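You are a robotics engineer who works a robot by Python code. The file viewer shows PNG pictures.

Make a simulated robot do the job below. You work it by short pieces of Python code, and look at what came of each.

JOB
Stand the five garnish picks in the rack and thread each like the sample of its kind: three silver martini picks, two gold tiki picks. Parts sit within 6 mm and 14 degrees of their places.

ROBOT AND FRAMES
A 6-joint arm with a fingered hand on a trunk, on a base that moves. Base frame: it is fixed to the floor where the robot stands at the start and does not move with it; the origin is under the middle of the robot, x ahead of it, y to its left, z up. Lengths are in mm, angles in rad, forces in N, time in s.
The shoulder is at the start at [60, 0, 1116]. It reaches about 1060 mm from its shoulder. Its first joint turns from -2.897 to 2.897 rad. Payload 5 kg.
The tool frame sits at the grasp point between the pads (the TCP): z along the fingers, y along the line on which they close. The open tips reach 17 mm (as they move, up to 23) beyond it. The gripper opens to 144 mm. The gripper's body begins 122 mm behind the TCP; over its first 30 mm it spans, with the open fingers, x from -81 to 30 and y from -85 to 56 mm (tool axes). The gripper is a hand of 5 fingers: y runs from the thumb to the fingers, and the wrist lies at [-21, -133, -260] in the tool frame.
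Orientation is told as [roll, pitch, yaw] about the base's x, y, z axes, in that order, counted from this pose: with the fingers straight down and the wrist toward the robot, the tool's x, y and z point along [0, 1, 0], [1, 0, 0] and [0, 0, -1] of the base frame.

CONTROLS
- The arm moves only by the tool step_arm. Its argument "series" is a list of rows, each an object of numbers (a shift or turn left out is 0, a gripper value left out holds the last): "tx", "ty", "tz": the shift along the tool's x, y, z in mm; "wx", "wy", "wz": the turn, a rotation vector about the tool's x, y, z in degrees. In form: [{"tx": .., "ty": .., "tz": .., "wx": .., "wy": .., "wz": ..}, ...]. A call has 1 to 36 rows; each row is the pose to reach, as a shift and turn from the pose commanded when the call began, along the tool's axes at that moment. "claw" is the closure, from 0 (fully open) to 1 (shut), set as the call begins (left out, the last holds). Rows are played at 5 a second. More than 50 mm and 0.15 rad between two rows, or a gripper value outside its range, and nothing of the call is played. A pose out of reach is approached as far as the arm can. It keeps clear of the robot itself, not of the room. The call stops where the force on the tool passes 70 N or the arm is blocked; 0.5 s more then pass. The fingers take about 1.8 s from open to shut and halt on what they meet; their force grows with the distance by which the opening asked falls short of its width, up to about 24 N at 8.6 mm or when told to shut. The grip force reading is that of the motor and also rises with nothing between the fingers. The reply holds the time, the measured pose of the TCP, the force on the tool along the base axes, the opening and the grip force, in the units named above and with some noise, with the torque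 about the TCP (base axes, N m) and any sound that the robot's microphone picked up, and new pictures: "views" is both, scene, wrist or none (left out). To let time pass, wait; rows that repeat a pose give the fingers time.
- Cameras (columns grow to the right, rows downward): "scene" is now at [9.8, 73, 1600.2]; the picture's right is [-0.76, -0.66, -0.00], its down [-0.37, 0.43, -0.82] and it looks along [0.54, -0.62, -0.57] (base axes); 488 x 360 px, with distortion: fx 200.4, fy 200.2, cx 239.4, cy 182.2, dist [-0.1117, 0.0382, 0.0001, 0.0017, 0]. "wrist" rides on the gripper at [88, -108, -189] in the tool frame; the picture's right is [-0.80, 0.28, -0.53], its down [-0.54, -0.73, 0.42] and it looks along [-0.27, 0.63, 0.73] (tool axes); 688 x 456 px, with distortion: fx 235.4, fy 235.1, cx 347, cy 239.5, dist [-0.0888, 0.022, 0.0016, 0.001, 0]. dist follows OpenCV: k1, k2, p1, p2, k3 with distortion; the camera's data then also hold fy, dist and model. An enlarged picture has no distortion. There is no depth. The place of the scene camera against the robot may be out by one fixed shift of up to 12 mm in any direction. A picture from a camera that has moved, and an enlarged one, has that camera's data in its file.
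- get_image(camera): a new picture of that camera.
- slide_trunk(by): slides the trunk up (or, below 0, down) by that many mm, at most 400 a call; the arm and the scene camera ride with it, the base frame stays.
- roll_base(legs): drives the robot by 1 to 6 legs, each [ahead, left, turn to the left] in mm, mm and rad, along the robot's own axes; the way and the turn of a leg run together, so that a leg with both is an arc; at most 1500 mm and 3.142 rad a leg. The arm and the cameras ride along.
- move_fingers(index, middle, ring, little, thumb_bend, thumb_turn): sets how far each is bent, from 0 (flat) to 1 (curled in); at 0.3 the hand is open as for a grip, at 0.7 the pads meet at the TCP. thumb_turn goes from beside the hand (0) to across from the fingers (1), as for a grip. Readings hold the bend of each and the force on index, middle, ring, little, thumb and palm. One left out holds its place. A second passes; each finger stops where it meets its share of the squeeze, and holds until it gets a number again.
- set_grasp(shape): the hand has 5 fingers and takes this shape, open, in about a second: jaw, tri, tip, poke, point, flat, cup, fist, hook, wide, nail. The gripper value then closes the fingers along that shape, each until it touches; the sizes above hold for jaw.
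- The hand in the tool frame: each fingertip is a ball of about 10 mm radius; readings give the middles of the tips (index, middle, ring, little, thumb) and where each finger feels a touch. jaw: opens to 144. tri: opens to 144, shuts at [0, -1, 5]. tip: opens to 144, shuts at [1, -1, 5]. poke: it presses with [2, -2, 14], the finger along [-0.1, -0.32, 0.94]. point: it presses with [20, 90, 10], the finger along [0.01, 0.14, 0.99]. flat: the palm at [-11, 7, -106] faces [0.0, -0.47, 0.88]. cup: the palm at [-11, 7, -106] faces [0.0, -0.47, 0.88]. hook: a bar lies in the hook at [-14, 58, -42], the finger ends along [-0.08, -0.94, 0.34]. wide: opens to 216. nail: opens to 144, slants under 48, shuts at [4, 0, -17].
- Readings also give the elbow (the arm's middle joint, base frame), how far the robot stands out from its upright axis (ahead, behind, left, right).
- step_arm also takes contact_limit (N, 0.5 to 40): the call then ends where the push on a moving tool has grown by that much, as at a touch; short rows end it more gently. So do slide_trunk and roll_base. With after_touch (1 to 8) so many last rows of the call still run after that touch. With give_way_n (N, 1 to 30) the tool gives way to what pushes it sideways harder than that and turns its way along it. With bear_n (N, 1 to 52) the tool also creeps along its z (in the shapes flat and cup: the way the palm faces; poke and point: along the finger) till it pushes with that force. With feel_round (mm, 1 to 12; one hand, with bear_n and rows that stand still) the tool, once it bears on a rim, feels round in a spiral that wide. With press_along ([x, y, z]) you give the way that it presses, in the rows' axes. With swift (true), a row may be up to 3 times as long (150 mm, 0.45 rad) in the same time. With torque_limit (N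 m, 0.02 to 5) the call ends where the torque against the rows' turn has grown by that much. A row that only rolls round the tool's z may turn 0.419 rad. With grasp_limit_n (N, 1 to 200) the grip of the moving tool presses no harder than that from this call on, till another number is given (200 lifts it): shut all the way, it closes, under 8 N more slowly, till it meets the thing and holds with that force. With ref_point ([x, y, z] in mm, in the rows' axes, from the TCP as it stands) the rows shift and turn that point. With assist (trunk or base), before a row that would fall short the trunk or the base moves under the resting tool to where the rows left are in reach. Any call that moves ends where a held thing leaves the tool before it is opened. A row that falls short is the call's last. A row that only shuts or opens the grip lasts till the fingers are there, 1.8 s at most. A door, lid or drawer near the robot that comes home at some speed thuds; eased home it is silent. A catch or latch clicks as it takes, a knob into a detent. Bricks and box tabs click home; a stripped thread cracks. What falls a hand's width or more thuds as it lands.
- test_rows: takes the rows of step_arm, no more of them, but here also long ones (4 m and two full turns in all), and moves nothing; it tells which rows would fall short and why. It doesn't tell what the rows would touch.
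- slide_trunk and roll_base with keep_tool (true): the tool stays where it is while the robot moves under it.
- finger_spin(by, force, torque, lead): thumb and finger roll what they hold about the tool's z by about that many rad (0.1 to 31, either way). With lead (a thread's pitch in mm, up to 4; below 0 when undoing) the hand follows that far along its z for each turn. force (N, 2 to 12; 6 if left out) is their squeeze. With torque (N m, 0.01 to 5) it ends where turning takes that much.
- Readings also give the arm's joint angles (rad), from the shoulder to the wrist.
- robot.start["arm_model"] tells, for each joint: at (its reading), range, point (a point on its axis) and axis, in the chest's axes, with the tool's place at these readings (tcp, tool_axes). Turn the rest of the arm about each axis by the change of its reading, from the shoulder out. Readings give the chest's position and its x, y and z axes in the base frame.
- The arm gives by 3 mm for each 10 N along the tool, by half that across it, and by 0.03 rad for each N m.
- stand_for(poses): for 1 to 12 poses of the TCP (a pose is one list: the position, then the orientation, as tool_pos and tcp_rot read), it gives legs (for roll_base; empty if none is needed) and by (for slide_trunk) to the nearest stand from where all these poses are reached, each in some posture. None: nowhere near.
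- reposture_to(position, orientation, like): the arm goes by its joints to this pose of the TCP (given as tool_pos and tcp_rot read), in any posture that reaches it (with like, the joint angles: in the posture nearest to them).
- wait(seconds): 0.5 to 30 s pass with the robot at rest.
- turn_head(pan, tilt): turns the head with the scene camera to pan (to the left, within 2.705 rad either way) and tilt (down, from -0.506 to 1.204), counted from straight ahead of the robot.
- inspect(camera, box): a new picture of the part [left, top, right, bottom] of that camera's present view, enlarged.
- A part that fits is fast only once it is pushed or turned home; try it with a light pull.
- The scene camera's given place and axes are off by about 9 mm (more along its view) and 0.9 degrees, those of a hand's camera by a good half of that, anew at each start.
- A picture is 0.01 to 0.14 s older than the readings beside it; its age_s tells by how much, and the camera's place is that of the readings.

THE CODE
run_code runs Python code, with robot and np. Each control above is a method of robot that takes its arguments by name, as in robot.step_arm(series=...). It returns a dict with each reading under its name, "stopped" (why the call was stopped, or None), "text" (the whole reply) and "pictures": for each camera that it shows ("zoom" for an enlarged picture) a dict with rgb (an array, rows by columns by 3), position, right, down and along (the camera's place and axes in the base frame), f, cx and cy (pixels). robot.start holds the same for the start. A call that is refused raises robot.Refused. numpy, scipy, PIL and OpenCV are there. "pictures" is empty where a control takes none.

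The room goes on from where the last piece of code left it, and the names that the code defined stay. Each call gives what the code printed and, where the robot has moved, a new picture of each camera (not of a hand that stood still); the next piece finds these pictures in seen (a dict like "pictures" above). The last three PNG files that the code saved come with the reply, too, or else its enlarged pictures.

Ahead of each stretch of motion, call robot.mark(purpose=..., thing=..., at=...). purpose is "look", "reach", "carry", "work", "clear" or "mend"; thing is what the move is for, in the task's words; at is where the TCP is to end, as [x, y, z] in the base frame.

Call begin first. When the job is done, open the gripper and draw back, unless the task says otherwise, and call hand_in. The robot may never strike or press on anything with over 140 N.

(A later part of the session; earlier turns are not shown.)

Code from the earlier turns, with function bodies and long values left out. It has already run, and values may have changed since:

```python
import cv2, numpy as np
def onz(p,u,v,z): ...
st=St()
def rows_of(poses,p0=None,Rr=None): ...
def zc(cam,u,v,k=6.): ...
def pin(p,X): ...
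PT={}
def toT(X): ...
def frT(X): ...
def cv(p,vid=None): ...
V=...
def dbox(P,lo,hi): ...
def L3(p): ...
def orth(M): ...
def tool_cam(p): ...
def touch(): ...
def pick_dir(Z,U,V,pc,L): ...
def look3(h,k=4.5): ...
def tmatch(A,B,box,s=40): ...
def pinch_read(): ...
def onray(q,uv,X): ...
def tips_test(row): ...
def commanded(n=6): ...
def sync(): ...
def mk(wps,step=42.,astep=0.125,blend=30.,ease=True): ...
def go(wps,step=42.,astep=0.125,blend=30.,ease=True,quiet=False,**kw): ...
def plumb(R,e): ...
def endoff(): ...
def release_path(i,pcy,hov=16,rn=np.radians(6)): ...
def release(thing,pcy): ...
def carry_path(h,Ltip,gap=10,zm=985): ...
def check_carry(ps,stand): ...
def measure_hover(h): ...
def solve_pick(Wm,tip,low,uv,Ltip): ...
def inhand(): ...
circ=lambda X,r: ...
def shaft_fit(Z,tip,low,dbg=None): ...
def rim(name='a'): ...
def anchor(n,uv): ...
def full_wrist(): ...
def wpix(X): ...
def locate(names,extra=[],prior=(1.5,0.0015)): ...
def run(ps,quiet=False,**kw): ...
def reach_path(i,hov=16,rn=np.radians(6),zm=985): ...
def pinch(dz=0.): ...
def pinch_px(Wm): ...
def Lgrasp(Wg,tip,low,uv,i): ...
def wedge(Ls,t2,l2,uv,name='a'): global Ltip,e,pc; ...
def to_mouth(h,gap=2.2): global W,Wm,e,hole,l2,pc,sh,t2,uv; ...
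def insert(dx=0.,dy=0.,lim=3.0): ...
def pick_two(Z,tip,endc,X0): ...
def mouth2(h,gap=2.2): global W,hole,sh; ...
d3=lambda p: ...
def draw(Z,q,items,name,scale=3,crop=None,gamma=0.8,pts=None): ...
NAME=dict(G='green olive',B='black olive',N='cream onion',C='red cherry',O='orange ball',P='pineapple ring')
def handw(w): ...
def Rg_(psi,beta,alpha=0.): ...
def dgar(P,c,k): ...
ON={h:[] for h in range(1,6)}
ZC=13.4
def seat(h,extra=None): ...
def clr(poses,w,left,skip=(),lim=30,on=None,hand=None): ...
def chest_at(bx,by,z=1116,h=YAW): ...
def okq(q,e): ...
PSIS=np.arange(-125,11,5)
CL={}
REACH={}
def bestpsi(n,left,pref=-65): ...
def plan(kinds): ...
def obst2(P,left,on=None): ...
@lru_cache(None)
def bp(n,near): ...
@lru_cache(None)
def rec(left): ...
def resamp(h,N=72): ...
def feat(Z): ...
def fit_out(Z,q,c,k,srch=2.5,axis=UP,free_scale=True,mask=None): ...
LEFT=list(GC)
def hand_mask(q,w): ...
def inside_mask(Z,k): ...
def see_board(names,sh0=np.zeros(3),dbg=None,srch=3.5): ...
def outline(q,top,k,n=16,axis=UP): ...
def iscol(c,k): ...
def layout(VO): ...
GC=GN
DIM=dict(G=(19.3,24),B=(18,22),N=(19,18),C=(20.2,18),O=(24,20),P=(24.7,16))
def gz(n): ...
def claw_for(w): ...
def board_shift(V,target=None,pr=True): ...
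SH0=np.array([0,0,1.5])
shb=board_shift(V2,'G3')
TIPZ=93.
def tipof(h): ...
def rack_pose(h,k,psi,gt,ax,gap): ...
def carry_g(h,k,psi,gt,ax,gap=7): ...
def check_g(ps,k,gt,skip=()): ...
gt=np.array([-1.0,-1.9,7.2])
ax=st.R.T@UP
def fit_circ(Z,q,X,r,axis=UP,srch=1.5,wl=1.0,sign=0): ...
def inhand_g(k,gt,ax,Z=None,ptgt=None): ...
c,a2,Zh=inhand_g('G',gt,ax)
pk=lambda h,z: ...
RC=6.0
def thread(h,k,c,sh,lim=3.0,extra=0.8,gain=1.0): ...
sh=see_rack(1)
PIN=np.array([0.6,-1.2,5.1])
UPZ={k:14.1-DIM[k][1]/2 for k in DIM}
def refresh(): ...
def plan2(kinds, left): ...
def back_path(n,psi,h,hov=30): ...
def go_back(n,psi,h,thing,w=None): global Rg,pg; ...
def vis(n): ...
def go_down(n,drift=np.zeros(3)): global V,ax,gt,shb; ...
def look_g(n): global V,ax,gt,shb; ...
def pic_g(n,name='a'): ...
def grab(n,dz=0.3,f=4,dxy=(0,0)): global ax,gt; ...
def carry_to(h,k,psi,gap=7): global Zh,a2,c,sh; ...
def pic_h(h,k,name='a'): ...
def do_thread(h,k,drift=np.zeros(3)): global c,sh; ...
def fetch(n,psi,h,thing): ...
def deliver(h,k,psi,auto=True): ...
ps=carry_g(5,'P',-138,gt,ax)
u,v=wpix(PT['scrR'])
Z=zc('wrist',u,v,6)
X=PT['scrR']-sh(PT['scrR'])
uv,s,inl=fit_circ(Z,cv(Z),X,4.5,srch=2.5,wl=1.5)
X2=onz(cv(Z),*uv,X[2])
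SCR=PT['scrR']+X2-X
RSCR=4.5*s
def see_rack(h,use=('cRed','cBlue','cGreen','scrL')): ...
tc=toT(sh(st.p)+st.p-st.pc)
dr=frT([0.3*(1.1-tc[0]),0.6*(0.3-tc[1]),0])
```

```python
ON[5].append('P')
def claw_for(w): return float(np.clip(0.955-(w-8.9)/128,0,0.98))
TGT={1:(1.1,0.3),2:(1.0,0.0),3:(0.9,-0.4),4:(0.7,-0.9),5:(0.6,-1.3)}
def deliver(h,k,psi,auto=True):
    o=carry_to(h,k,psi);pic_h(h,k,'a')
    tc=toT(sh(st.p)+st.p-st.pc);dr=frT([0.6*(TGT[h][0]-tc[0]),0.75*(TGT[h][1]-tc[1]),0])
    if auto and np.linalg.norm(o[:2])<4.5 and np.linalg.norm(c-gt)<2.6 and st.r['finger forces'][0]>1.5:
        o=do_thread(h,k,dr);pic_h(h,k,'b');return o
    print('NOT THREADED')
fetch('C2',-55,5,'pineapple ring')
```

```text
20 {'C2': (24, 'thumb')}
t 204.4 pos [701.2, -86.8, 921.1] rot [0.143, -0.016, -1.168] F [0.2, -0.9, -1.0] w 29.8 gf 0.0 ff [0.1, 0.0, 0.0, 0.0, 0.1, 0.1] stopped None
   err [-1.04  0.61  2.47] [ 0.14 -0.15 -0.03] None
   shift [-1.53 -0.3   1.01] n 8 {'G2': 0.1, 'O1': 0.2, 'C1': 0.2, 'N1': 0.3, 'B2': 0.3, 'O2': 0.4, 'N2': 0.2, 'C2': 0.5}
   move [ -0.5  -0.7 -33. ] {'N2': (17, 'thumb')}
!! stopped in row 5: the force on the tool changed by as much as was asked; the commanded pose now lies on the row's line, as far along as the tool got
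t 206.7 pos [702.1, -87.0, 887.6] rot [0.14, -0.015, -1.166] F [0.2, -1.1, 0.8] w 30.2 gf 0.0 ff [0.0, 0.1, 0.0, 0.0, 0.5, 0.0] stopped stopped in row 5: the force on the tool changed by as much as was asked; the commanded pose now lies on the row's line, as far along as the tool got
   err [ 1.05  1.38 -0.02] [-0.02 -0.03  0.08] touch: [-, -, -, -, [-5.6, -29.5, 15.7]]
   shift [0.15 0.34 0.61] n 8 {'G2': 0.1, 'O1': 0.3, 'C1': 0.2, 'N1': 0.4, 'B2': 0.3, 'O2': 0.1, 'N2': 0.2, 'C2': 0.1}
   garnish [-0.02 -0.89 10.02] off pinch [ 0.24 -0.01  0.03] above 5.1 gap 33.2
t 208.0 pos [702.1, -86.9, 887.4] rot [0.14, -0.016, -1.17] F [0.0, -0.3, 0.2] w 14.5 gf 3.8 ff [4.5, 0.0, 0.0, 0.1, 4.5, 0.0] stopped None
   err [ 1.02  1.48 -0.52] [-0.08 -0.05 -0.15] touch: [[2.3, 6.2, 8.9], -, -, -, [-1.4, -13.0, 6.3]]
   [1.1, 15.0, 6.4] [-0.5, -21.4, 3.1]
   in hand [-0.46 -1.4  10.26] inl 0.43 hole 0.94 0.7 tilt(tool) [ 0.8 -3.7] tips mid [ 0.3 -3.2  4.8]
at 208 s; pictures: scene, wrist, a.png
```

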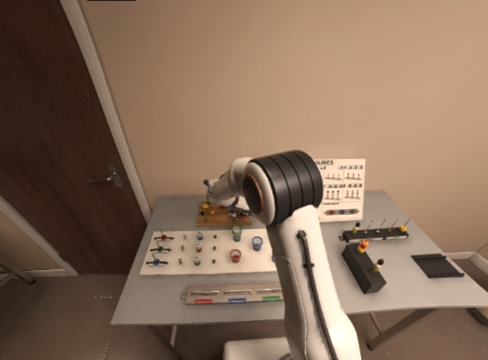

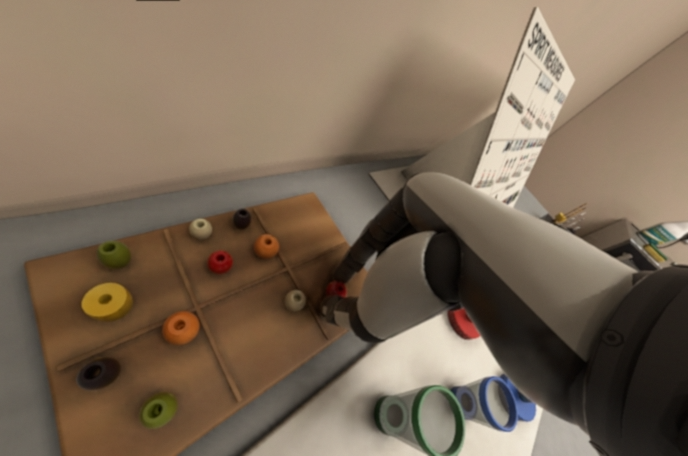

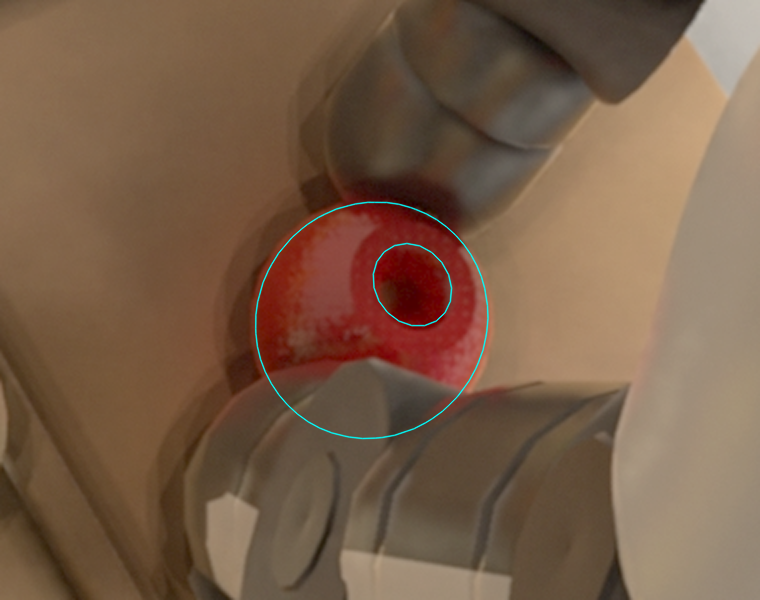

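```python
o=deliver(5,'C',-135)
```

```text
21 {'pick3': (24, 'gar'), 'pick4': (18, 'gar'), 'pick5': (11, 'gar'), 'pick2': (24, 'gar'), 'pick1': (21, 'gar')} {'pick4': (16, 'thumb')}
t 213.3 pos [400.5, -769.4, 1002.0] rot [0.14, -0.015, -2.563] F [-0.3, 0.3, -0.4] w 12.0 gf 3.6 ff [3.7, 0.1, 0.0, 0.1, 3.8, 0.1] stopped None
   err [-0.9   0.72 -1.63] [-0.   -0.    0.04] touch: [[3.0, 7.7, 8.3], -, -, -, [-2.3, -11.9, 6.9]]
   [1.1, 15.0, 6.4] [-0.5, -21.4, 3.1]
   in hand [ 0.55 -1.61 10.39] inl 0.49 hole 0.93 0.57 tilt(tool) [-2.7  4.2] tips mid [ 0.3 -3.2  4.8]
   [(3, 0.99, 0.95, [2.0, -8.5]), (4, 0.98, 0.92, [0.1, -5.2]), ('scrR', 0.99, 1.0, [1.5, -3.9])]

   shift at tcp [0.91 0.96 0.53] rot [ 0.   -0.01 -0.05] res [-0.23  0.18  0.26 -0.19 -0.01  0.02]
   centre-tip [ 0.53  1.06 14.88] true-cmd [ 0.   1.7 -1.1]
   off [ 0.88 -1.18 14.88] depth 69.5 {'pick4': (14, 'thumb'), 'pick5': (5, 'thumb')}
t 217.0 pos [399.0, -770.0, 933.5] rot [0.14, -0.015, -2.563] F [1.0, 0.6, 0.5] w 12.2 gf 4.0 ff [4.1, 0.0, 0.0, 0.1, 4.3, 0.0] stopped None
   err [-1.37 -1.35  0.16] [-0.   -0.    0.04] touch: [[2.3, 6.4, 7.9], -, -, -, [-1.7, -11.4, 5.6]]
   went 70.3 of 69.5 [1.1, 15.0, 6.4] [-1.0, -21.3, 3.8]
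   [(3, 0.98, 0.95, [6.9, -19.0]), (4, 0.97, 0.95, [5.4, -14.4]), ('scrR', 0.98, 1.0, [5.9, -10.9])]

   shift at tcp [ 2.01  1.81 -0.49] rot [ 0.01 -0.02 -0.06] res [-0.22  0.15  0.15 -0.19  0.02  0.04]
   in hand [ 0.91 -1.04 10.45] inl 0.5 hole 0.63 0.55 tilt(tool) [ 2.4 -6.3] tips mid [ 0.1 -3.2  5.1]
   centre-seat [ 0.13  0.35 -0.04] true-cmd [ 0.6  0.5 -0.3]
at 217 s; pictures: scene, wrist, a.png, b.png
```

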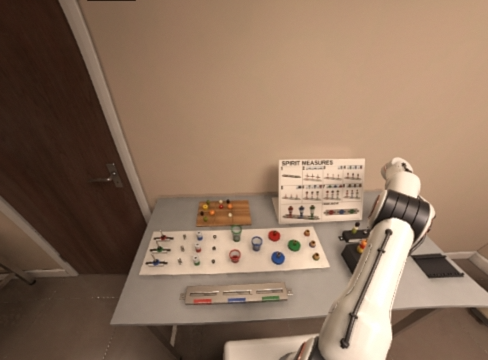

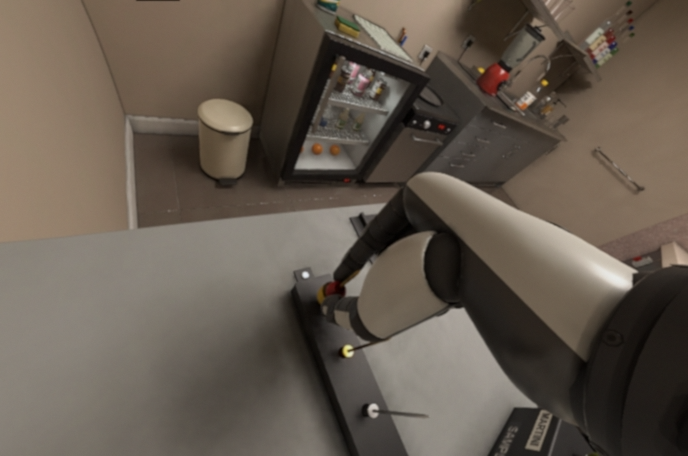

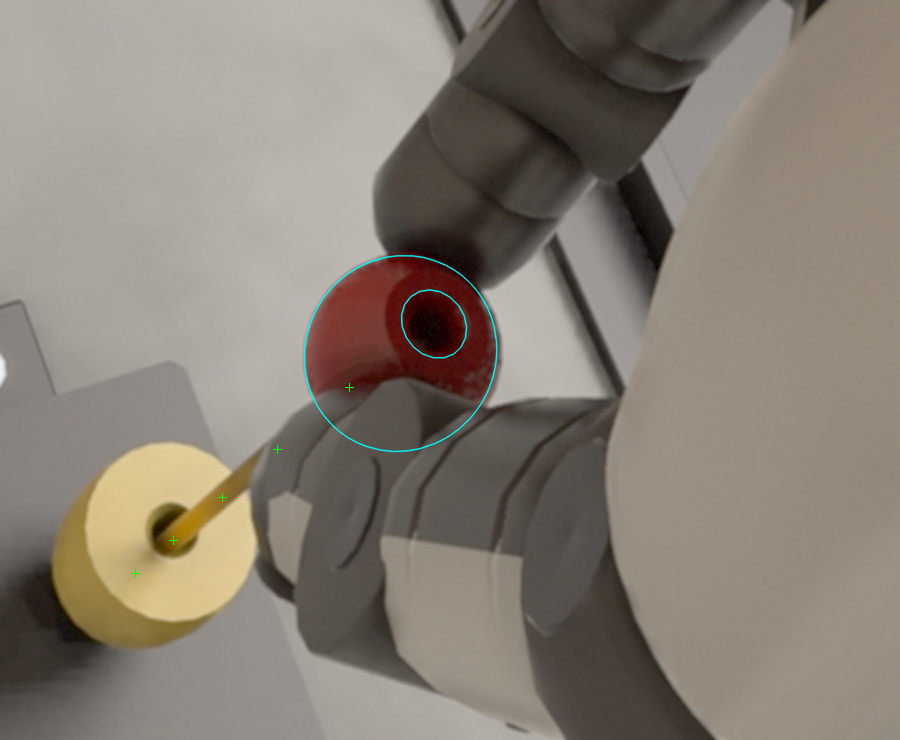

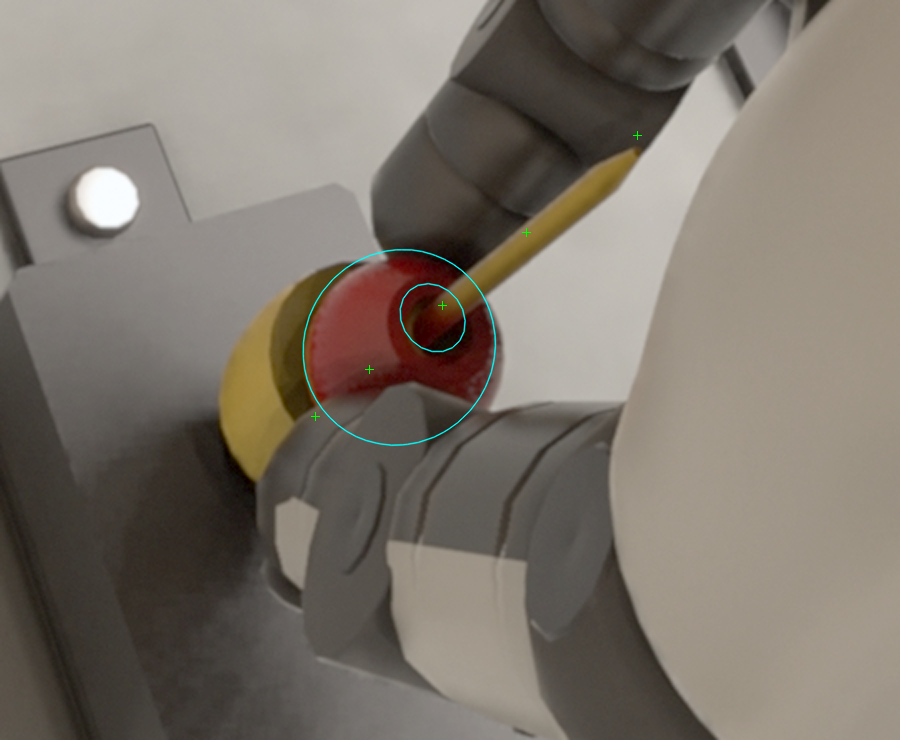

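```python
ON[5].append('C');TGT.update({3:(0.9,-0.1),4:(0.7,-0.3),5:(0.6,-0.5)})
refresh();print(plan2('OPCOGNBGNB',LEFT))
fetch('O2',-45,5,'red cherry')
```

```text
(10.6, 141.79999999999998, (('O2', -45, 13.7), ('P1', -80, 11.8), ('C1', -85, 14.7), ('O1', -5, 11.1), ('G2', -55, 15.9), ('N2', -75, 23.4), ('B2', -45, 10.6), ('G1', -70, 22.5), ('N1', -70, 19.3), ('B1', -75, 39.1)))
   21 {'C1': (30, 'thumb'), 'O2': (22, 'thumb'), 'B2': (27, 'index')}
t 224.2 pos [783.3, -57.9, 917.8] rot [0.14, -0.019, -0.992] F [0.4, 0.2, -0.2] w 33.6 gf 0.1 ff [0.1, 0.0, 0.0, 0.0, 0.0, 0.0] stopped None
   err [ 1.26  3.09 -0.98] [-0.07 -0.07  0.05] None
   shift [ 0.73 -0.07  0.28] n 9 {'G1': 0.3, 'P1': 0.3, 'B1': 0.5, 'O1': 0.5, 'C1': 0.1, 'N1': 0.4, 'B2': 0.4, 'O2': 0.1, 'N2': 0.5}
   move [ -0.8  -2.9 -30.4] {'C1': (17, 'thumb'), 'B2': (17, 'index')}
t 226.6 pos [780.3, -63.1, 888.6] rot [0.141, -0.017, -0.995] F [1.1, -0.3, 1.1] w 37.4 gf 0.0 ff [0.1, 0.0, 0.0, 0.0, 1.3, 0.1] stopped None
   err [0.16 0.26 0.26] [ 0.06 -0.06 -0.12] touch: [-, -, -, -, [-8.0, -30.7, 14.2]]
   shift [-0.79 -0.33  0.96] n 9 {'G1': 0.2, 'P1': 0.5, 'B1': 1.4, 'O1': 0.3, 'C1': 0.7, 'N1': 0.5, 'B2': 0.5, 'O2': 0.1, 'N2': 0.9}
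   garnish [ 1.44 -3.02  9.7 ] off pinch [ 1.63 -2.17  0.19] above 6.0 gap 35.3
NOT GRABBED
at 227 s; pictures: scene, wrist, a.png
```

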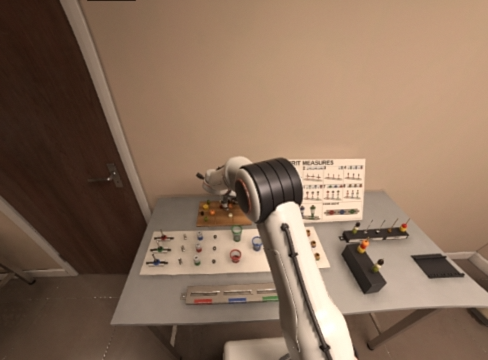

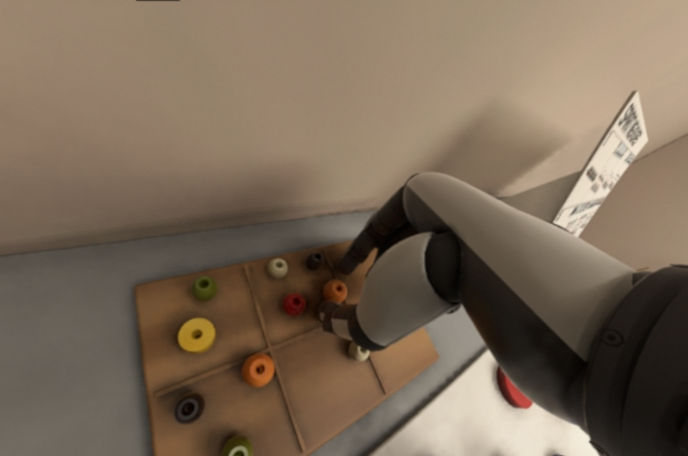

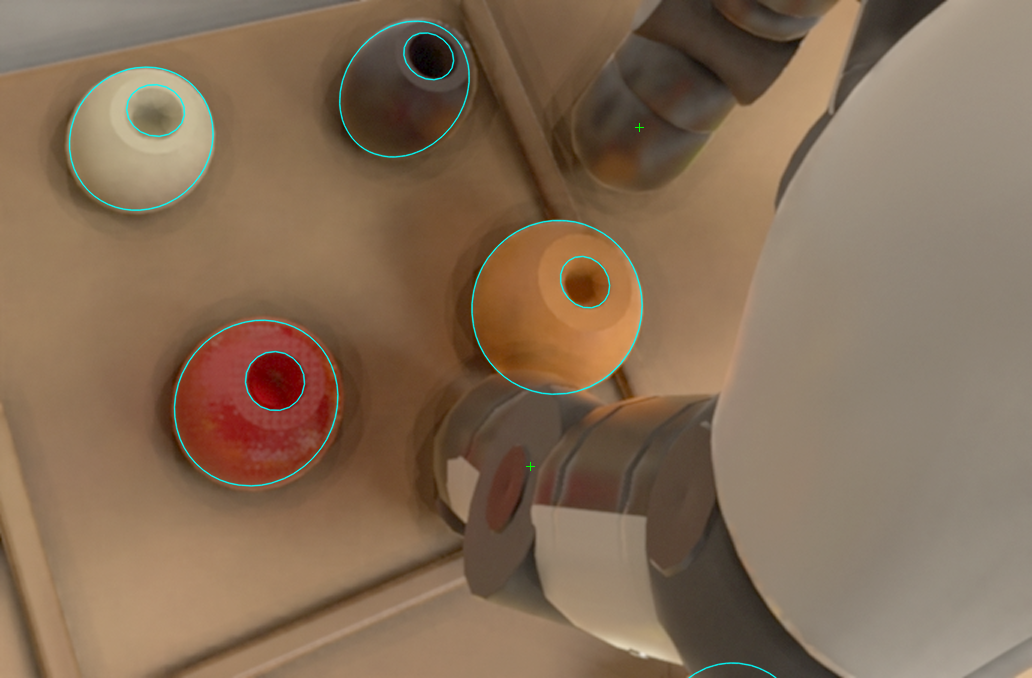

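```python
def go_down(n):
    global shb,gt,ax,V
    k=n[0];V=see_board(vis(n),sh0=SH0,srch=3.5);shb=board_shift(V,n,pr=False);V=see_board(vis(n),sh0=shb,srch=1.5);shb=board_shift(V,n)
    R=st.Rc;ft=np.array(st.r['fingertips']);pn=PIN*0.5+(ft[0]+ft[4])/4
    tc=toT(st.p-st.pc-shb);tc[:2]=0.35*tc[:2]+0.65*np.array([1.0,0.8]);tc[2]=0.7*tc[2]-0.3*0.8
    pg=gz(n)-frT(tc)-R@pn;print('   move',toT(pg-st.pc).round(1),clr([(pg,R)],DIM[k][0]+9,[m for m in LEFT if m!=n],lim=20))
    assert np.linalg.norm((pg-st.pc)[:2])<6
    r=run([(pg+[0,0,d],R) for d in (21,14,8,3,0)],contact_limit=2.5)
    return look_g(n)
print(st.r['fingertips'])
run([(st.pc+st.Rc@[1.2,-1.8,0]+[0,0,0.7],st.Rc)]);o,hh=look_g('O2')
if abs(o[0])<1.5 and abs(o[1])<1.5: grab('O2',dz=0.0)
else: pic_g('O2')
```

```text
[[1.2, 26.9, 4.5], [-12.3, -4.7, -67.4], [-36.3, -10.4, -79.6], [-52.5, -11.1, -87.6], [0.1, -28.4, 2.6]]
t 227.0 pos [780.2, -62.3, 888.7] rot [0.14, -0.02, -0.992] F [0.3, -1.0, 1.0] w 36.1 gf 0.0 ff [0.0, 0.0, 0.1, 0.0, 1.4, 0.0] stopped None
   err [ 0.32 -1.09 -0.47] [-0.12 -0.1   0.05] touch: [-, -, -, -, [-7.6, -30.7, 15.3]]
   shift [-1.25 -1.24  0.11] n 9 {'G1': 0.4, 'P1': 0.3, 'B1': 0.2, 'O1': 0.4, 'C1': 0.0, 'N1': 0.5, 'B2': 0.4, 'O2': 0.1, 'N2': 0.8}
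   garnish [ 0.02 -2.02 10.46] off pinch [ 0.12 -1.65 -0.02] above 6.1 gap 34.3
at 227 s; pictures: scene, wrist, a.png
```

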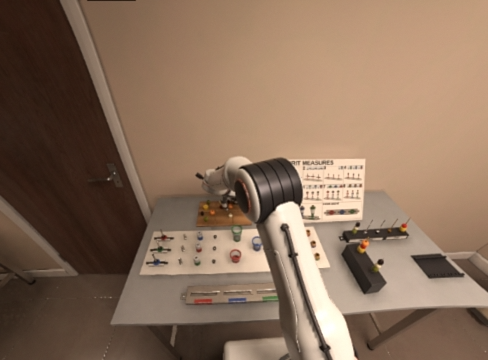

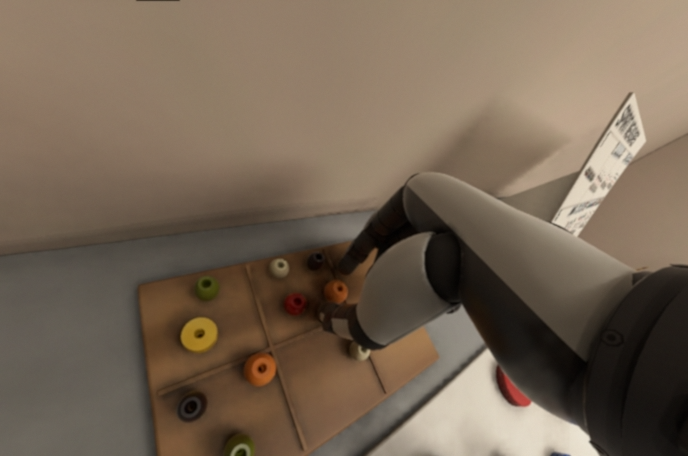

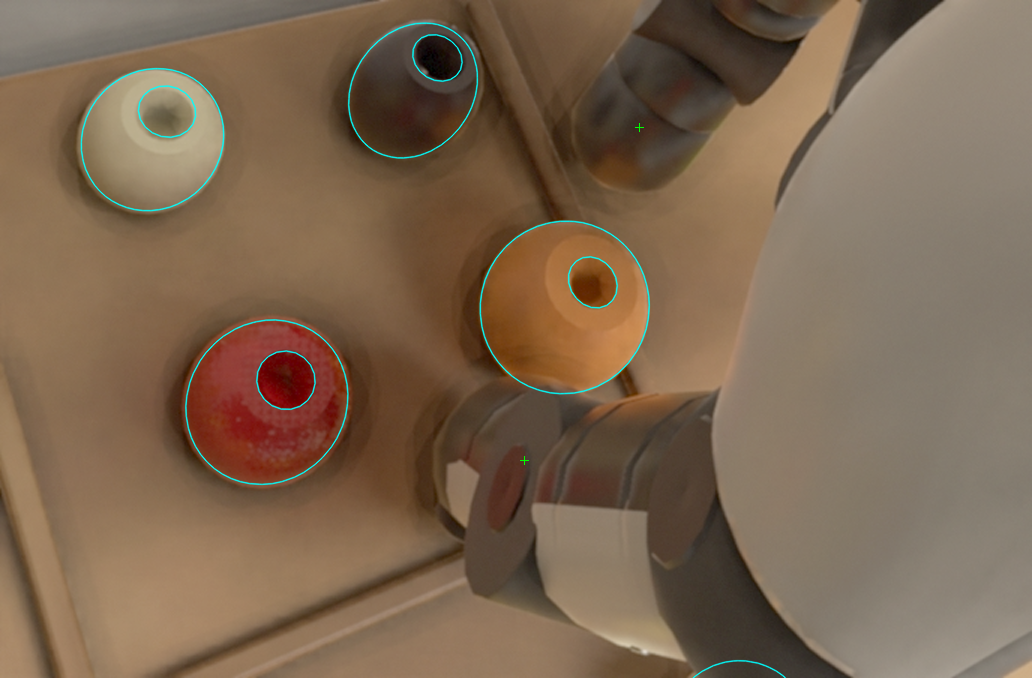

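```python
r=grab('O2',dz=-0.4)
```

```text
t 228.7 pos [780.0, -62.7, 888.7] rot [0.143, -0.019, -0.995] F [-1.4, -1.0, 1.4] w 18.4 gf 3.3 ff [4.0, 0.0, 0.0, 0.0, 2.5, 0.0] stopped None
   err [ 0.21 -1.52 -0.07] [ 0.02 -0.21 -0.12] touch: [[2.4, 15.8, 12.2], -, -, -, [0.4, -10.4, 6.1]]
   [1.7, 19.4, 6.2] [0.4, -19.4, 3.9]
   in hand [ 1.98  1.15 10.4 ] inl 0.47 hole 0.9 0.77 tilt(tool) [-4.9 -0.4] tips mid [1. 0. 5.]
at 229 s; pictures: scene, wrist, a.png
```

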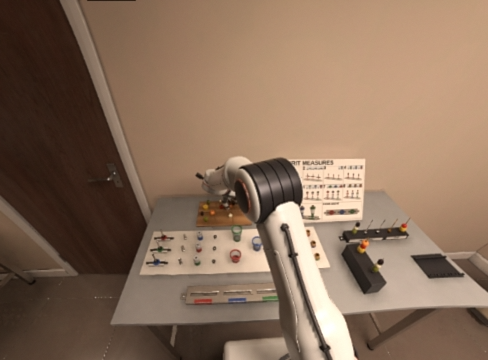

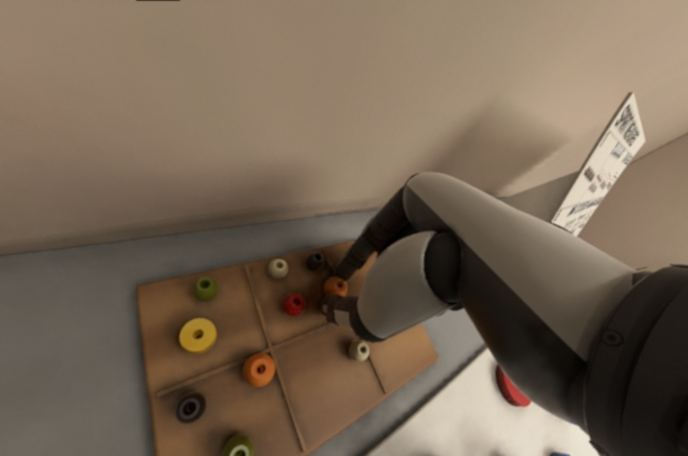

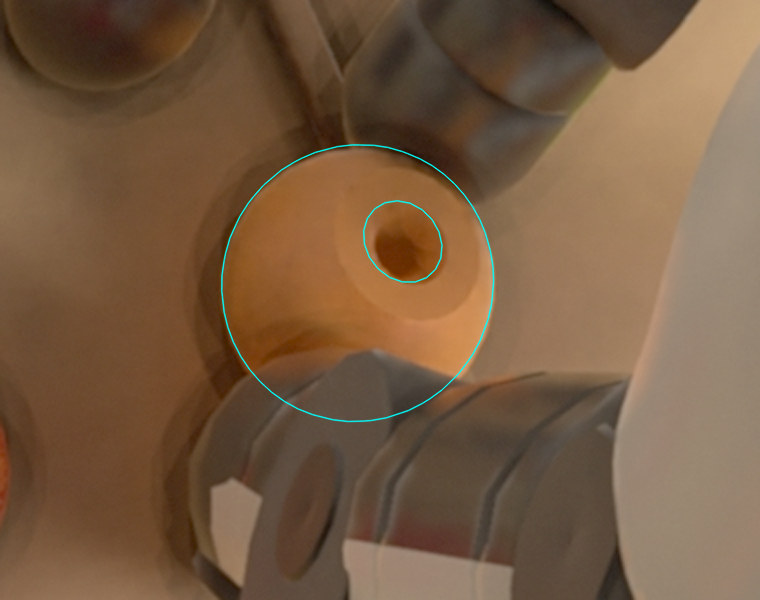

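```python
_carry_g=carry_g
def carry_g(h,k,psi,gt,ax,gap=7):
    ps=_carry_g(h,k,psi,gt,ax,gap);p0=st.pc
    return ([(p0+[0,0,2],st.Rc),(p0+[0,0,4],st.Rc),(p0+[0,0,11],st.Rc)]+ps[1:]) if SLOW else ps
SLOW=True;gt=np.array([1.6,-0.8,10.5])
def carry_to(h,k,psi,gap=7):
    global c,a2,sh,Zh
    g0=gt+np.array([0,0.3,0]);ps=carry_g(h,k,psi,g0,ax,gap);ps[-1]=(ps[-1][0]-frT([0.9,1.0,0]),ps[-1][1])
    H=handw(DIM[k][0]-4);H['gar']=np.array([[*g0,12.5]]);cl=clr(ps[5 if SLOW else 3:-1],0,LEFT,hand=H,lim=30);p2,R2=ps[-1];dn=(tipof(h)[2]+DIM[k][1]/2+gap)-seat(h,k)[2]
    cl2=clr([(p2-[0,0,dn*s],R2) for s in (0,0.5,0.8,1)],DIM[k][0]+9,[],lim=30,skip=('rack',f'pick{h}'));print('  ',len(ps),cl,cl2)
    assert min([v[0] for v in list(cl.values())+list(cl2.values())]+[99])>=8,'too close'
    robot.mark(purpose='carry',thing=NAME[k],at=L3(p2-[0,0,dn]))
    r=run(ps);print('  ',r['fingertips'][0],r['fingertips'][4])
    assert not r['stopped']
    c,a2,Zh=inhand_g(k,gt,ax);c,a2,Zh=inhand_g(k,c,ax);sh=see_rack(h);o=st.p+st.R@c-pk(h,TIPZ)
    print('   centre-tip',toT(o).round(2),'true-cmd',toT(sh(st.p)+st.p-st.pc).round(1))
    return o
o=deliver(5,'O',-130,auto=False);SLOW=False
```

```text
24 {'pick3': (25, 'gar'), 'pick2': (24, 'gar'), 'pick5': (12, 'gar'), 'pick1': (22, 'gar'), 'pick4': (19, 'gar')} {'pick4': (16, 'thumb')}
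t 234.6 pos [400.9, -771.6, 1004.8] rot [0.142, -0.019, -2.478] F [-0.1, -0.3, -0.2] w 19.0 gf 3.1 ff [2.4, 0.0, 0.1, 0.0, 2.4, 0.0] stopped None
   err [ 1.44 -2.33  0.21] [-0.05 -0.12 -0.09] touch: [[1.0, 11.2, 6.7], -, -, -, [2.0, -10.8, 6.0]]
   [1.7, 19.4, 6.2] [0.8, -20.0, 4.0]
   in hand [ 2.53  0.91 10.67] inl 0.57 hole 0.94 0.68 tilt(tool) [-0.3  4.3] tips mid [ 1.2 -0.3  5.1]
   in hand [ 2.53  0.91 10.67] inl 0.58 hole 0.92 0.63 tilt(tool) [0.3 4.2] tips mid [ 1.2 -0.3  5.1]
   [(3, 1.0, 0.97, [5.4, -8.2]), (4, 0.98, 0.95, [3.3, -6.0]), ('scrR', 1.0, 1.0, [4.5, -5.3])]

   shift at tcp [ 1.23  0.89 -0.49] rot [ 0.01 -0.03 -0.01] res [-0.17  0.09  0.31 -0.16 -0.05  0.06]
   centre-tip [ 1.61 -4.13 16.73] true-cmd [ 2.7 -1.4 -0.3]
NOT THREADED
at 235 s; pictures: scene, wrist, a.png
```

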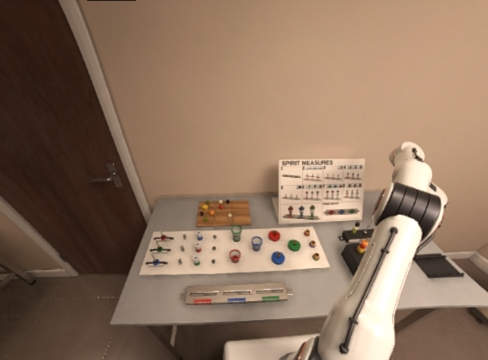

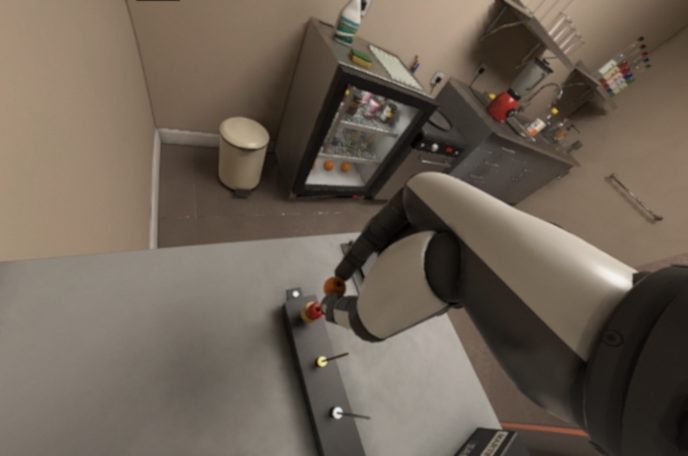

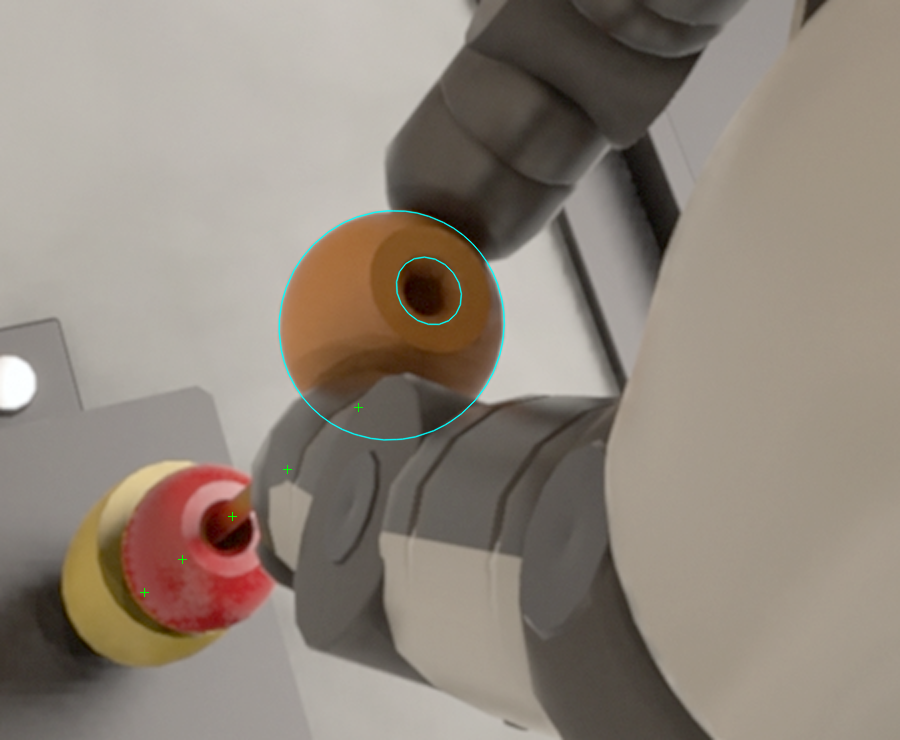

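```python
def thread(h,k,c,sh,lim=3.0,extra=0.8,gain=1.0):
    pk=lambda z:PT[f'h{h}']+[0,0,z]-sh(PT[f'h{h}']+[0,0,z])
    cw=st.p+st.R@c;o=cw-pk(TIPZ);zs=seat(h,k)[2]-PT[f'h{h}'][2];D=cw[2]-pk(zs)[2];g=o[2]-DIM[k][1]/2
    p1=st.pc-np.r_[o[:2]*gain,0];ds=([1.2] if np.linalg.norm(o[:2])>2 else [])+[g-3.5,g-0.5,g+3,g+7.5]
    while ds[-1]<D-14: ds.append(ds[-1]+min(10,max(5,(D-9-ds[-1]))))
    ds+=[d for d in (D-5,D-2,D+extra) if d>ds[-1]+1]
    ps=[(p1-[0,0,d],st.Rc) for d in ds]
    print('   off',toT(o).round(2),'depth',round(D,1),clr(ps,DIM[k][0]-3,[],skip=('rack',),lim=22))
    z0=st.pc[2];r=run(ps,contact_limit=lim);print('   went',round(z0-st.pc[2],1),'of',round(D,1),r['fingertips'][0],r['fingertips'][4]);return r
o=do_thread(5,'O',frT([-0.9,0.4,0]));pic_h(5,'O','b')
```

```text
off [ 0.71 -3.73 16.73] depth 52.3 {'pick4': (14, 'thumb'), 'pick5': (8, 'index')}
t 237.9 pos [400.4, -766.1, 950.8] rot [0.142, -0.018, -2.476] F [0.0, 0.5, 0.2] w 19.1 gf 2.8 ff [2.7, 0.1, 0.0, 0.0, 2.6, 0.0] stopped None
   err [ 0.54 -0.78 -0.66] [-0.02 -0.16  0.02] touch: [[1.2, 11.4, 6.5], -, -, -, [1.0, -10.8, 5.8]]
   went 53.1 of 52.3 [1.7, 19.4, 6.2] [0.8, -20.0, 4.0]
   [(3, 0.99, 0.93, [3.9, -5.9]), (4, 0.98, 0.93, [1.4, -2.6]), ('scrR', 0.99, 1.0, [2.4, -0.5])]

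   shift at tcp [0.97 0.34 0.81] rot [-0.02 -0.   -0.05] res [-0.3   0.12  0.21 -0.09  0.02 -0.02]
   in hand [ 2.54  0.65 10.66] inl 0.51 hole 0.91 0.67 tilt(tool) [0.2 4.7] tips mid [ 1.2 -0.3  5.1]
   centre-seat [-0.08  0.8  -0.38] true-cmd [ 1.5 -0.4  0.1]
at 238 s; pictures: scene, wrist, b.png
```

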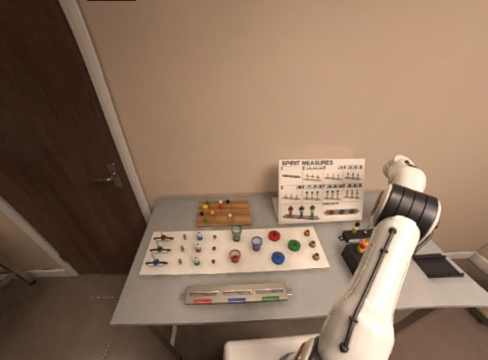

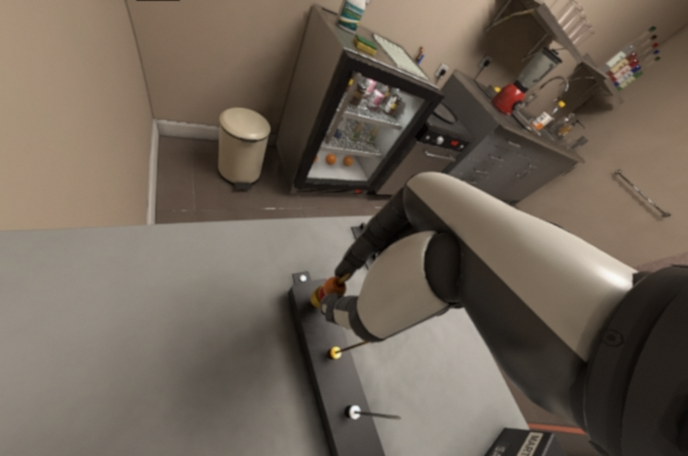

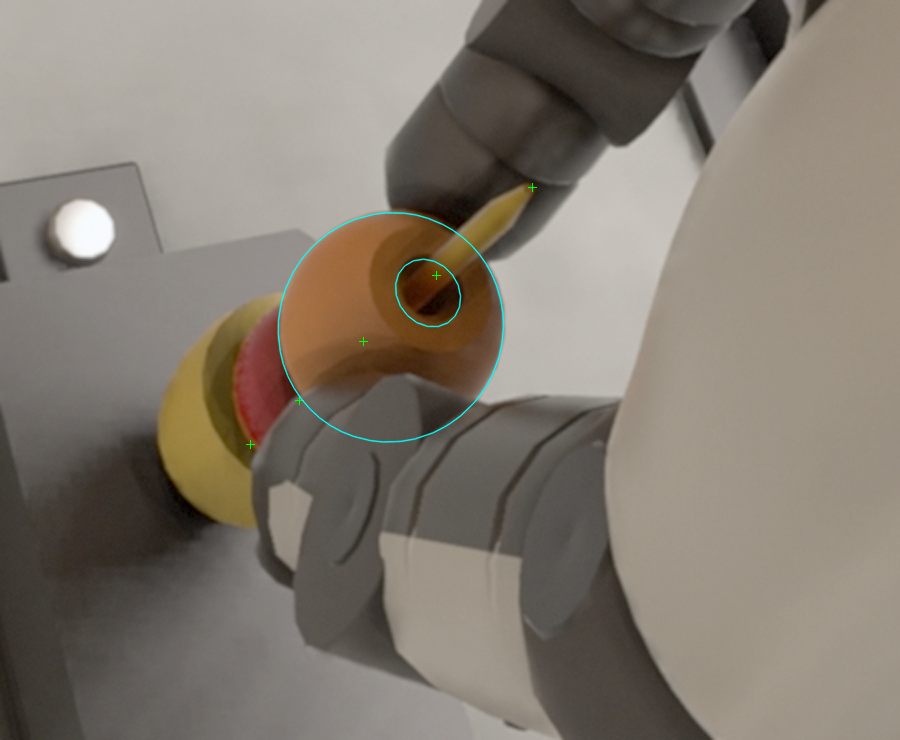

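```python
ON[5].append('O')
def divclr(n,psi):
    D=DIM[n[0]][0];t=toT(GC[n])[:2];a=np.radians(psi);y=np.array([np.cos(a),np.sin(a)]);x=np.array([-np.sin(a),np.cos(a)])
    rs=np.linspace(D/2+10,D/2+18,5);P=np.array([t+x*u-y*r for r in rs for u in (-8,-4,0)]+[t+x*u+y*(r+1) for r in rs for u in (-4,0,4)]);P=np.c_[P,np.zeros(len(P))]
    return float(min(dbox(P,[748,8,-1],[752.5,258,1]).min(),dbox(P,[671,88,-1],[831,92.6,1]).min(),dbox(P,[671,174,-1],[832,178.6,1]).min()))
refresh()
for n in LEFT:
    print(n,[(int(p),round(min([CL[n,p][m] for m in LEFT if m!=n]+[CL[n,p]['wall'],CL[n,p]['glass']-7])),round(divclr(n,p))) for p in PSIS if REACH[n,p] and p%10==0])
fetch('P1',-80,5,'orange ball')
```

```text
G1 [(-70, 4, 7), (-60, 0, 9), (-50, -4, 11), (-40, -7, 14), (-30, -9, 18), (-20, -10, 23), (-10, -8, 28), (0, -6, 27), (10, -6, 23)]
P1 [(-80, 12, 14), (-70, 7, 9), (-60, 2, 5), (-50, -2, 2), (-40, -7, 0), (-30, -10, 0), (-20, -11, 0), (-10, -9, 0), (0, -5, 0), (10, 0, 0)]
B1 [(-90, 2, 9), (-80, 3, 4), (-70, 5, 0), (-60, 8, 0), (-50, 6, 0), (-40, 2, 0), (-30, 0, 0), (-20, -1, 0), (-10, 0, 1), (0, 2, 2)]
G2 [(-110, -4, 12), (-100, -2, 12), (-90, 3, 12), (-80, 6, 12), (-70, 10, 12), (-60, 8, 14), (-50, 5, 16), (-40, 4, 19), (-30, 4, 23), (-20, 6, 23), (-10, 8, 23)]
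O1 [(-100, 3, 4), (-90, 2, 5), (-80, 3, 0), (-70, 6, 0), (-60, 7, 0), (-50, 4, 0), (-40, 3, 0), (-30, 3, 0), (-20, 6, 0), (-10, 9, 3)]
C1 [(-90, 17, 0), (-80, 13, 0), (-70, 9, 1), (-60, 6, 3), (-50, 5, 2), (-40, 6, 0), (-30, 2, 0), (-20, -1, 0), (-10, -4, 0), (0, -5, 0)]
N1 [(-80, -2, 0), (-70, 1, 0), (-60, 5, 1), (-50, 10, 4), (-40, 7, 7), (-30, 3, 11), (-20, 0, 16), (-10, -2, 20), (0, -3, 22)]
B2 [(-90, -18, 0), (-80, -1, 0), (-70, 2, 0), (-60, 5, 0), (-50, 7, 0), (-40, 8, 0), (-30, 9, 4), (-20, 6, 8), (-10, 5, 11), (0, 4, 10)]
N2 [(-120, 16, 1), (-110, 16, 3), (-100, 18, 4), (-90, 22, 5), (-80, 25, 4), (-70, 28, 3), (-60, 34, 1), (-50, 41, 0), (-40, 46, 0), (-30, 43, 0), (-20, 41, 0)]
   23 {'P1': (22, 'thumb'), 'G1': (24, 'index')}
t 245.8 pos [809.5, 61.5, 919.0] rot [0.134, -0.02, -1.604] F [0.8, 0.4, 0.0] w 33.1 gf 0.0 ff [0.0, 0.0, 0.0, 0.1, 0.1, 0.0] stopped None
   err [ 1.37  0.49 -0.07] [-0.14  0.33 -0.02] None
   shift [-1.68  0.73  1.29] n 2 {'G1': 0.2, 'P1': 0.1}
   move [ -1.7   0.2 -30.5] {'G1': (13, 'index')}
t 247.6 pos [806.9, 60.3, 888.9] rot [0.134, -0.021, -1.605] F [0.8, 0.1, -0.4] w 33.1 gf 0.0 ff [0.0, 0.1, 0.0, 0.1, 0.0, 0.0] stopped None
   err [ 0.72 -1.45  0.33] [-0.2   0.33 -0.08] None
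   shift [-2.36 -1.97  1.97] n 2 {'G1': 0.5, 'P1': 0.2}
   garnish [-1.57 -0.83  9.91] off pinch [-1.14 -0.82 -0.17] above 5.4 gap 34.1
t 248.8 pos [805.8, 60.8, 887.5] rot [0.134, -0.02, -1.604] F [-0.6, -0.5, 0.3] w 33.8 gf 0.1 ff [0.0, 0.0, 0.0, 0.1, 0.6, 0.1] stopped None
   err [ 0.43 -1.03 -1.14] [-0.14  0.33 -0.02] touch: [-, -, -, -, [-8.9, -30.8, 15.2]]
   shift [-1.6  -0.61  1.72] n 2 {'G1': 0.3, 'P1': 0.2}
   garnish [ 0.66 -1.54  9.04] off pinch [ 1.2  -1.21  0.14] above 4.0 gap 34.7
t 250.3 pos [806.1, 61.5, 888.0] rot [0.134, -0.02, -1.604] F [0.6, 0.1, 2.0] w 15.5 gf 4.1 ff [5.3, 0.0, 0.1, 0.0, 5.5, 0.0] stopped None
   err [ 0.58 -0.28 -0.94] [-0.14  0.33 -0.02] touch: [[1.3, 8.7, 7.1], -, -, -, [0.7, -14.4, 5.8]]
   [0.9, 17.2, 5.6] [-0.2, -23.5, 3.9]
   in hand [ 1.98 -2.94  9.49] inl 0.54 hole 0.97 0.8 tilt(tool) [-2.3 -1.4] tips mid [ 0.4 -3.2  4.8]
at 250 s; pictures: scene, wrist, a.png
```

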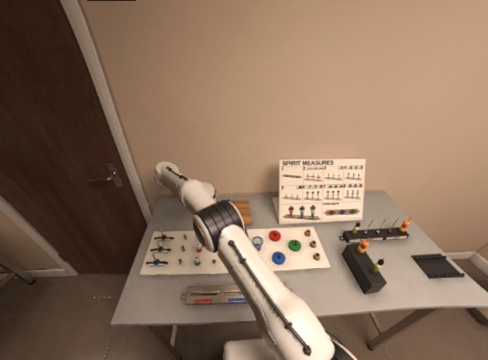

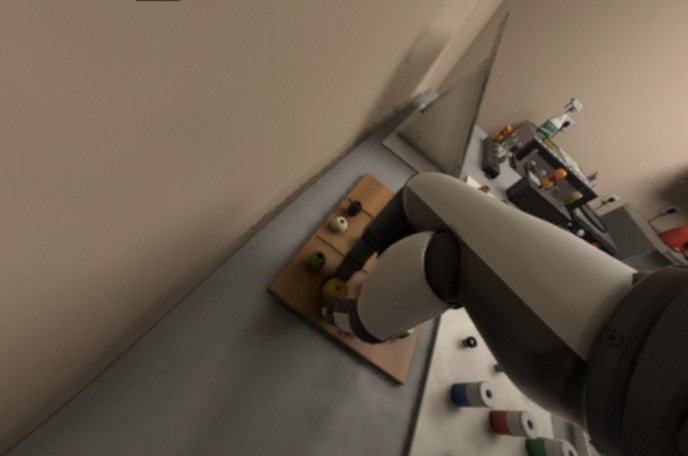

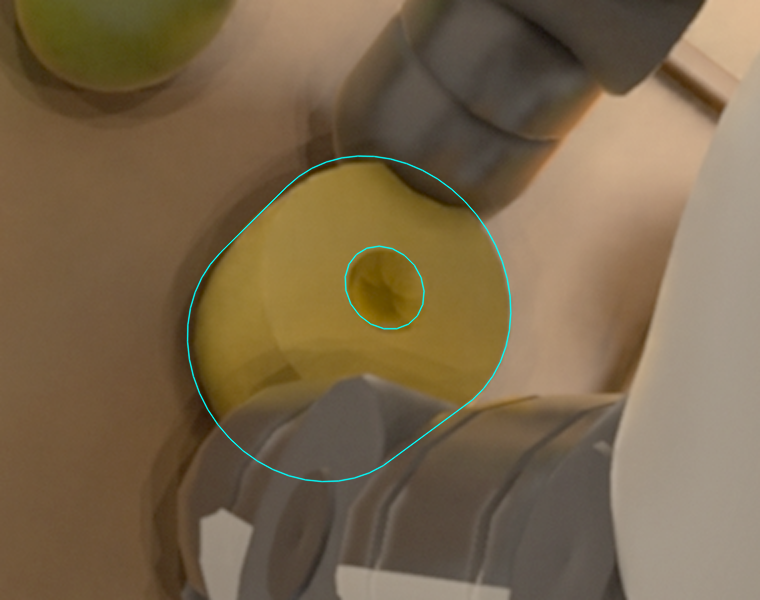

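```python
gt=np.array([1.35,-2.2,10.9]);SLOW=True
def fetch(n,psi,h,thing,w=None):
    r=go_back(n,psi,h,thing,w)
    o,hh=go_down(n);o=o+np.array([0,0.5,0])
    if abs(o[0])<2.6 and abs(o[1])<2.6 and hh<UPZ[n[0]]+1.3:
        dxy=[0.7*x if abs(x)>1.7 else 0 for x in o[:2]]
        if any(dxy):
            run([(st.pc+st.Rc@[dxy[0],dxy[1],0]+[0,0,0.2],st.Rc)]);o,hh=look_g(n)
        grab(n);return True
    pic_g(n);print('NOT GRABBED');return False
o=deliver(4,'P',-140);SLOW=False
```

```text
25 {'pick2': (23, 'gar'), 'pick3': (17, 'gar'), 'pick4': (10, 'gar'), 'pick1': (22, 'gar')} {'pick3': (14, 'thumb'), 'pick5': (23, 'index')}
t 256.6 pos [413.8, -711.8, 1003.1] rot [0.137, -0.017, -2.651] F [0.0, -1.3, 0.7] w 14.5 gf 3.7 ff [5.0, 0.1, 0.2, 0.1, 5.0, 0.0] stopped None
   err [ 1.46 -0.41  0.04] [-0.07 -0.23 -0.01] touch: [[0.4, 8.9, 7.2], -, -, -, [-0.3, -13.5, 5.8]]
   [0.9, 17.2, 5.6] [0.0, -23.6, 4.8]
   in hand [ 1.81 -2.55 10.96] inl 0.56 hole 0.98 0.68 tilt(tool) [-1.  0.] tips mid [ 0.4 -3.2  5.2]
   in hand [ 1.81 -2.56 10.95] inl 0.56 hole 0.99 0.73 tilt(tool) [-1.2 -0.3] tips mid [ 0.4 -3.2  5.2]
   [(2, 1.0, 0.97, [-1.7, 1.4]), (3, 0.99, 0.95, [-1.1, 0.6]), (4, 0.99, 0.92, [-2.7, 2.4]), ('scrR', 1.0, 1.0, [-0.7, 2.4])]

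   shift at tcp [-0.14 -0.15  0.9 ] rot [-0.02  0.01 -0.  ] res [-0.01 -0.05 -0.11  0.23  0.31 -0.1  -0.06 -0.02]
   centre-tip [ 1.26 -1.51 15.95] true-cmd [ 1.3 -0.6  0.9]
   off [ 0.89 -1.31 15.95] depth 87.5 {'pick3': (12, 'thumb'), 'pick4': (6, 'thumb')}
!! stopped in row 13: the force on the tool changed by as much as was asked; the commanded pose now lies on the row's line, as far along as the tool got
t 261.4 pos [413.0, -709.0, 918.0] rot [0.135, -0.017, -2.651] F [-0.2, -0.4, 1.6] w 14.5 gf 3.8 ff [5.4, 0.0, 0.1, 0.0, 5.4, 0.0] stopped stopped in row 13: the force on the tool changed by as much as was asked; the commanded pose now lies on the row's line, as far along as the tool got
   err [0.67 0.76 1.04] [ 0.06 -0.12 -0.01] touch: [[1.6, 8.7, 7.2], -, -, -, [0.2, -13.8, 5.7]]
   went 86.1 of 87.5 [0.9, 17.2, 5.6] [0.0, -23.6, 4.8]
   [(2, 0.99, 0.93, [5.3, -2.0]), (3, 0.98, 0.93, [6.1, -3.6]), (4, 0.79, 0.48, [8.1, -8.7]), ('scrR', 0.96, 0.72, [4.2, -1.8])]

   shift at tcp [ 0.82 -0.08 -0.66] rot [-0.02 -0.01  0.  ] res [ 0.05 -0.1  -0.1   0.19  0.02 -0.04]
   in hand [ 1.98 -2.63 10.98] inl 0.57 hole 0.7 0.62 tilt(tool) [ 1.  -3.3] tips mid [ 0.4 -3.2  5.2]
   centre-seat [1.04 1.07 0.89] true-cmd [1.5 0.7 0.4]
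at 261 s; pictures: scene, wrist, a.png, b.png
```

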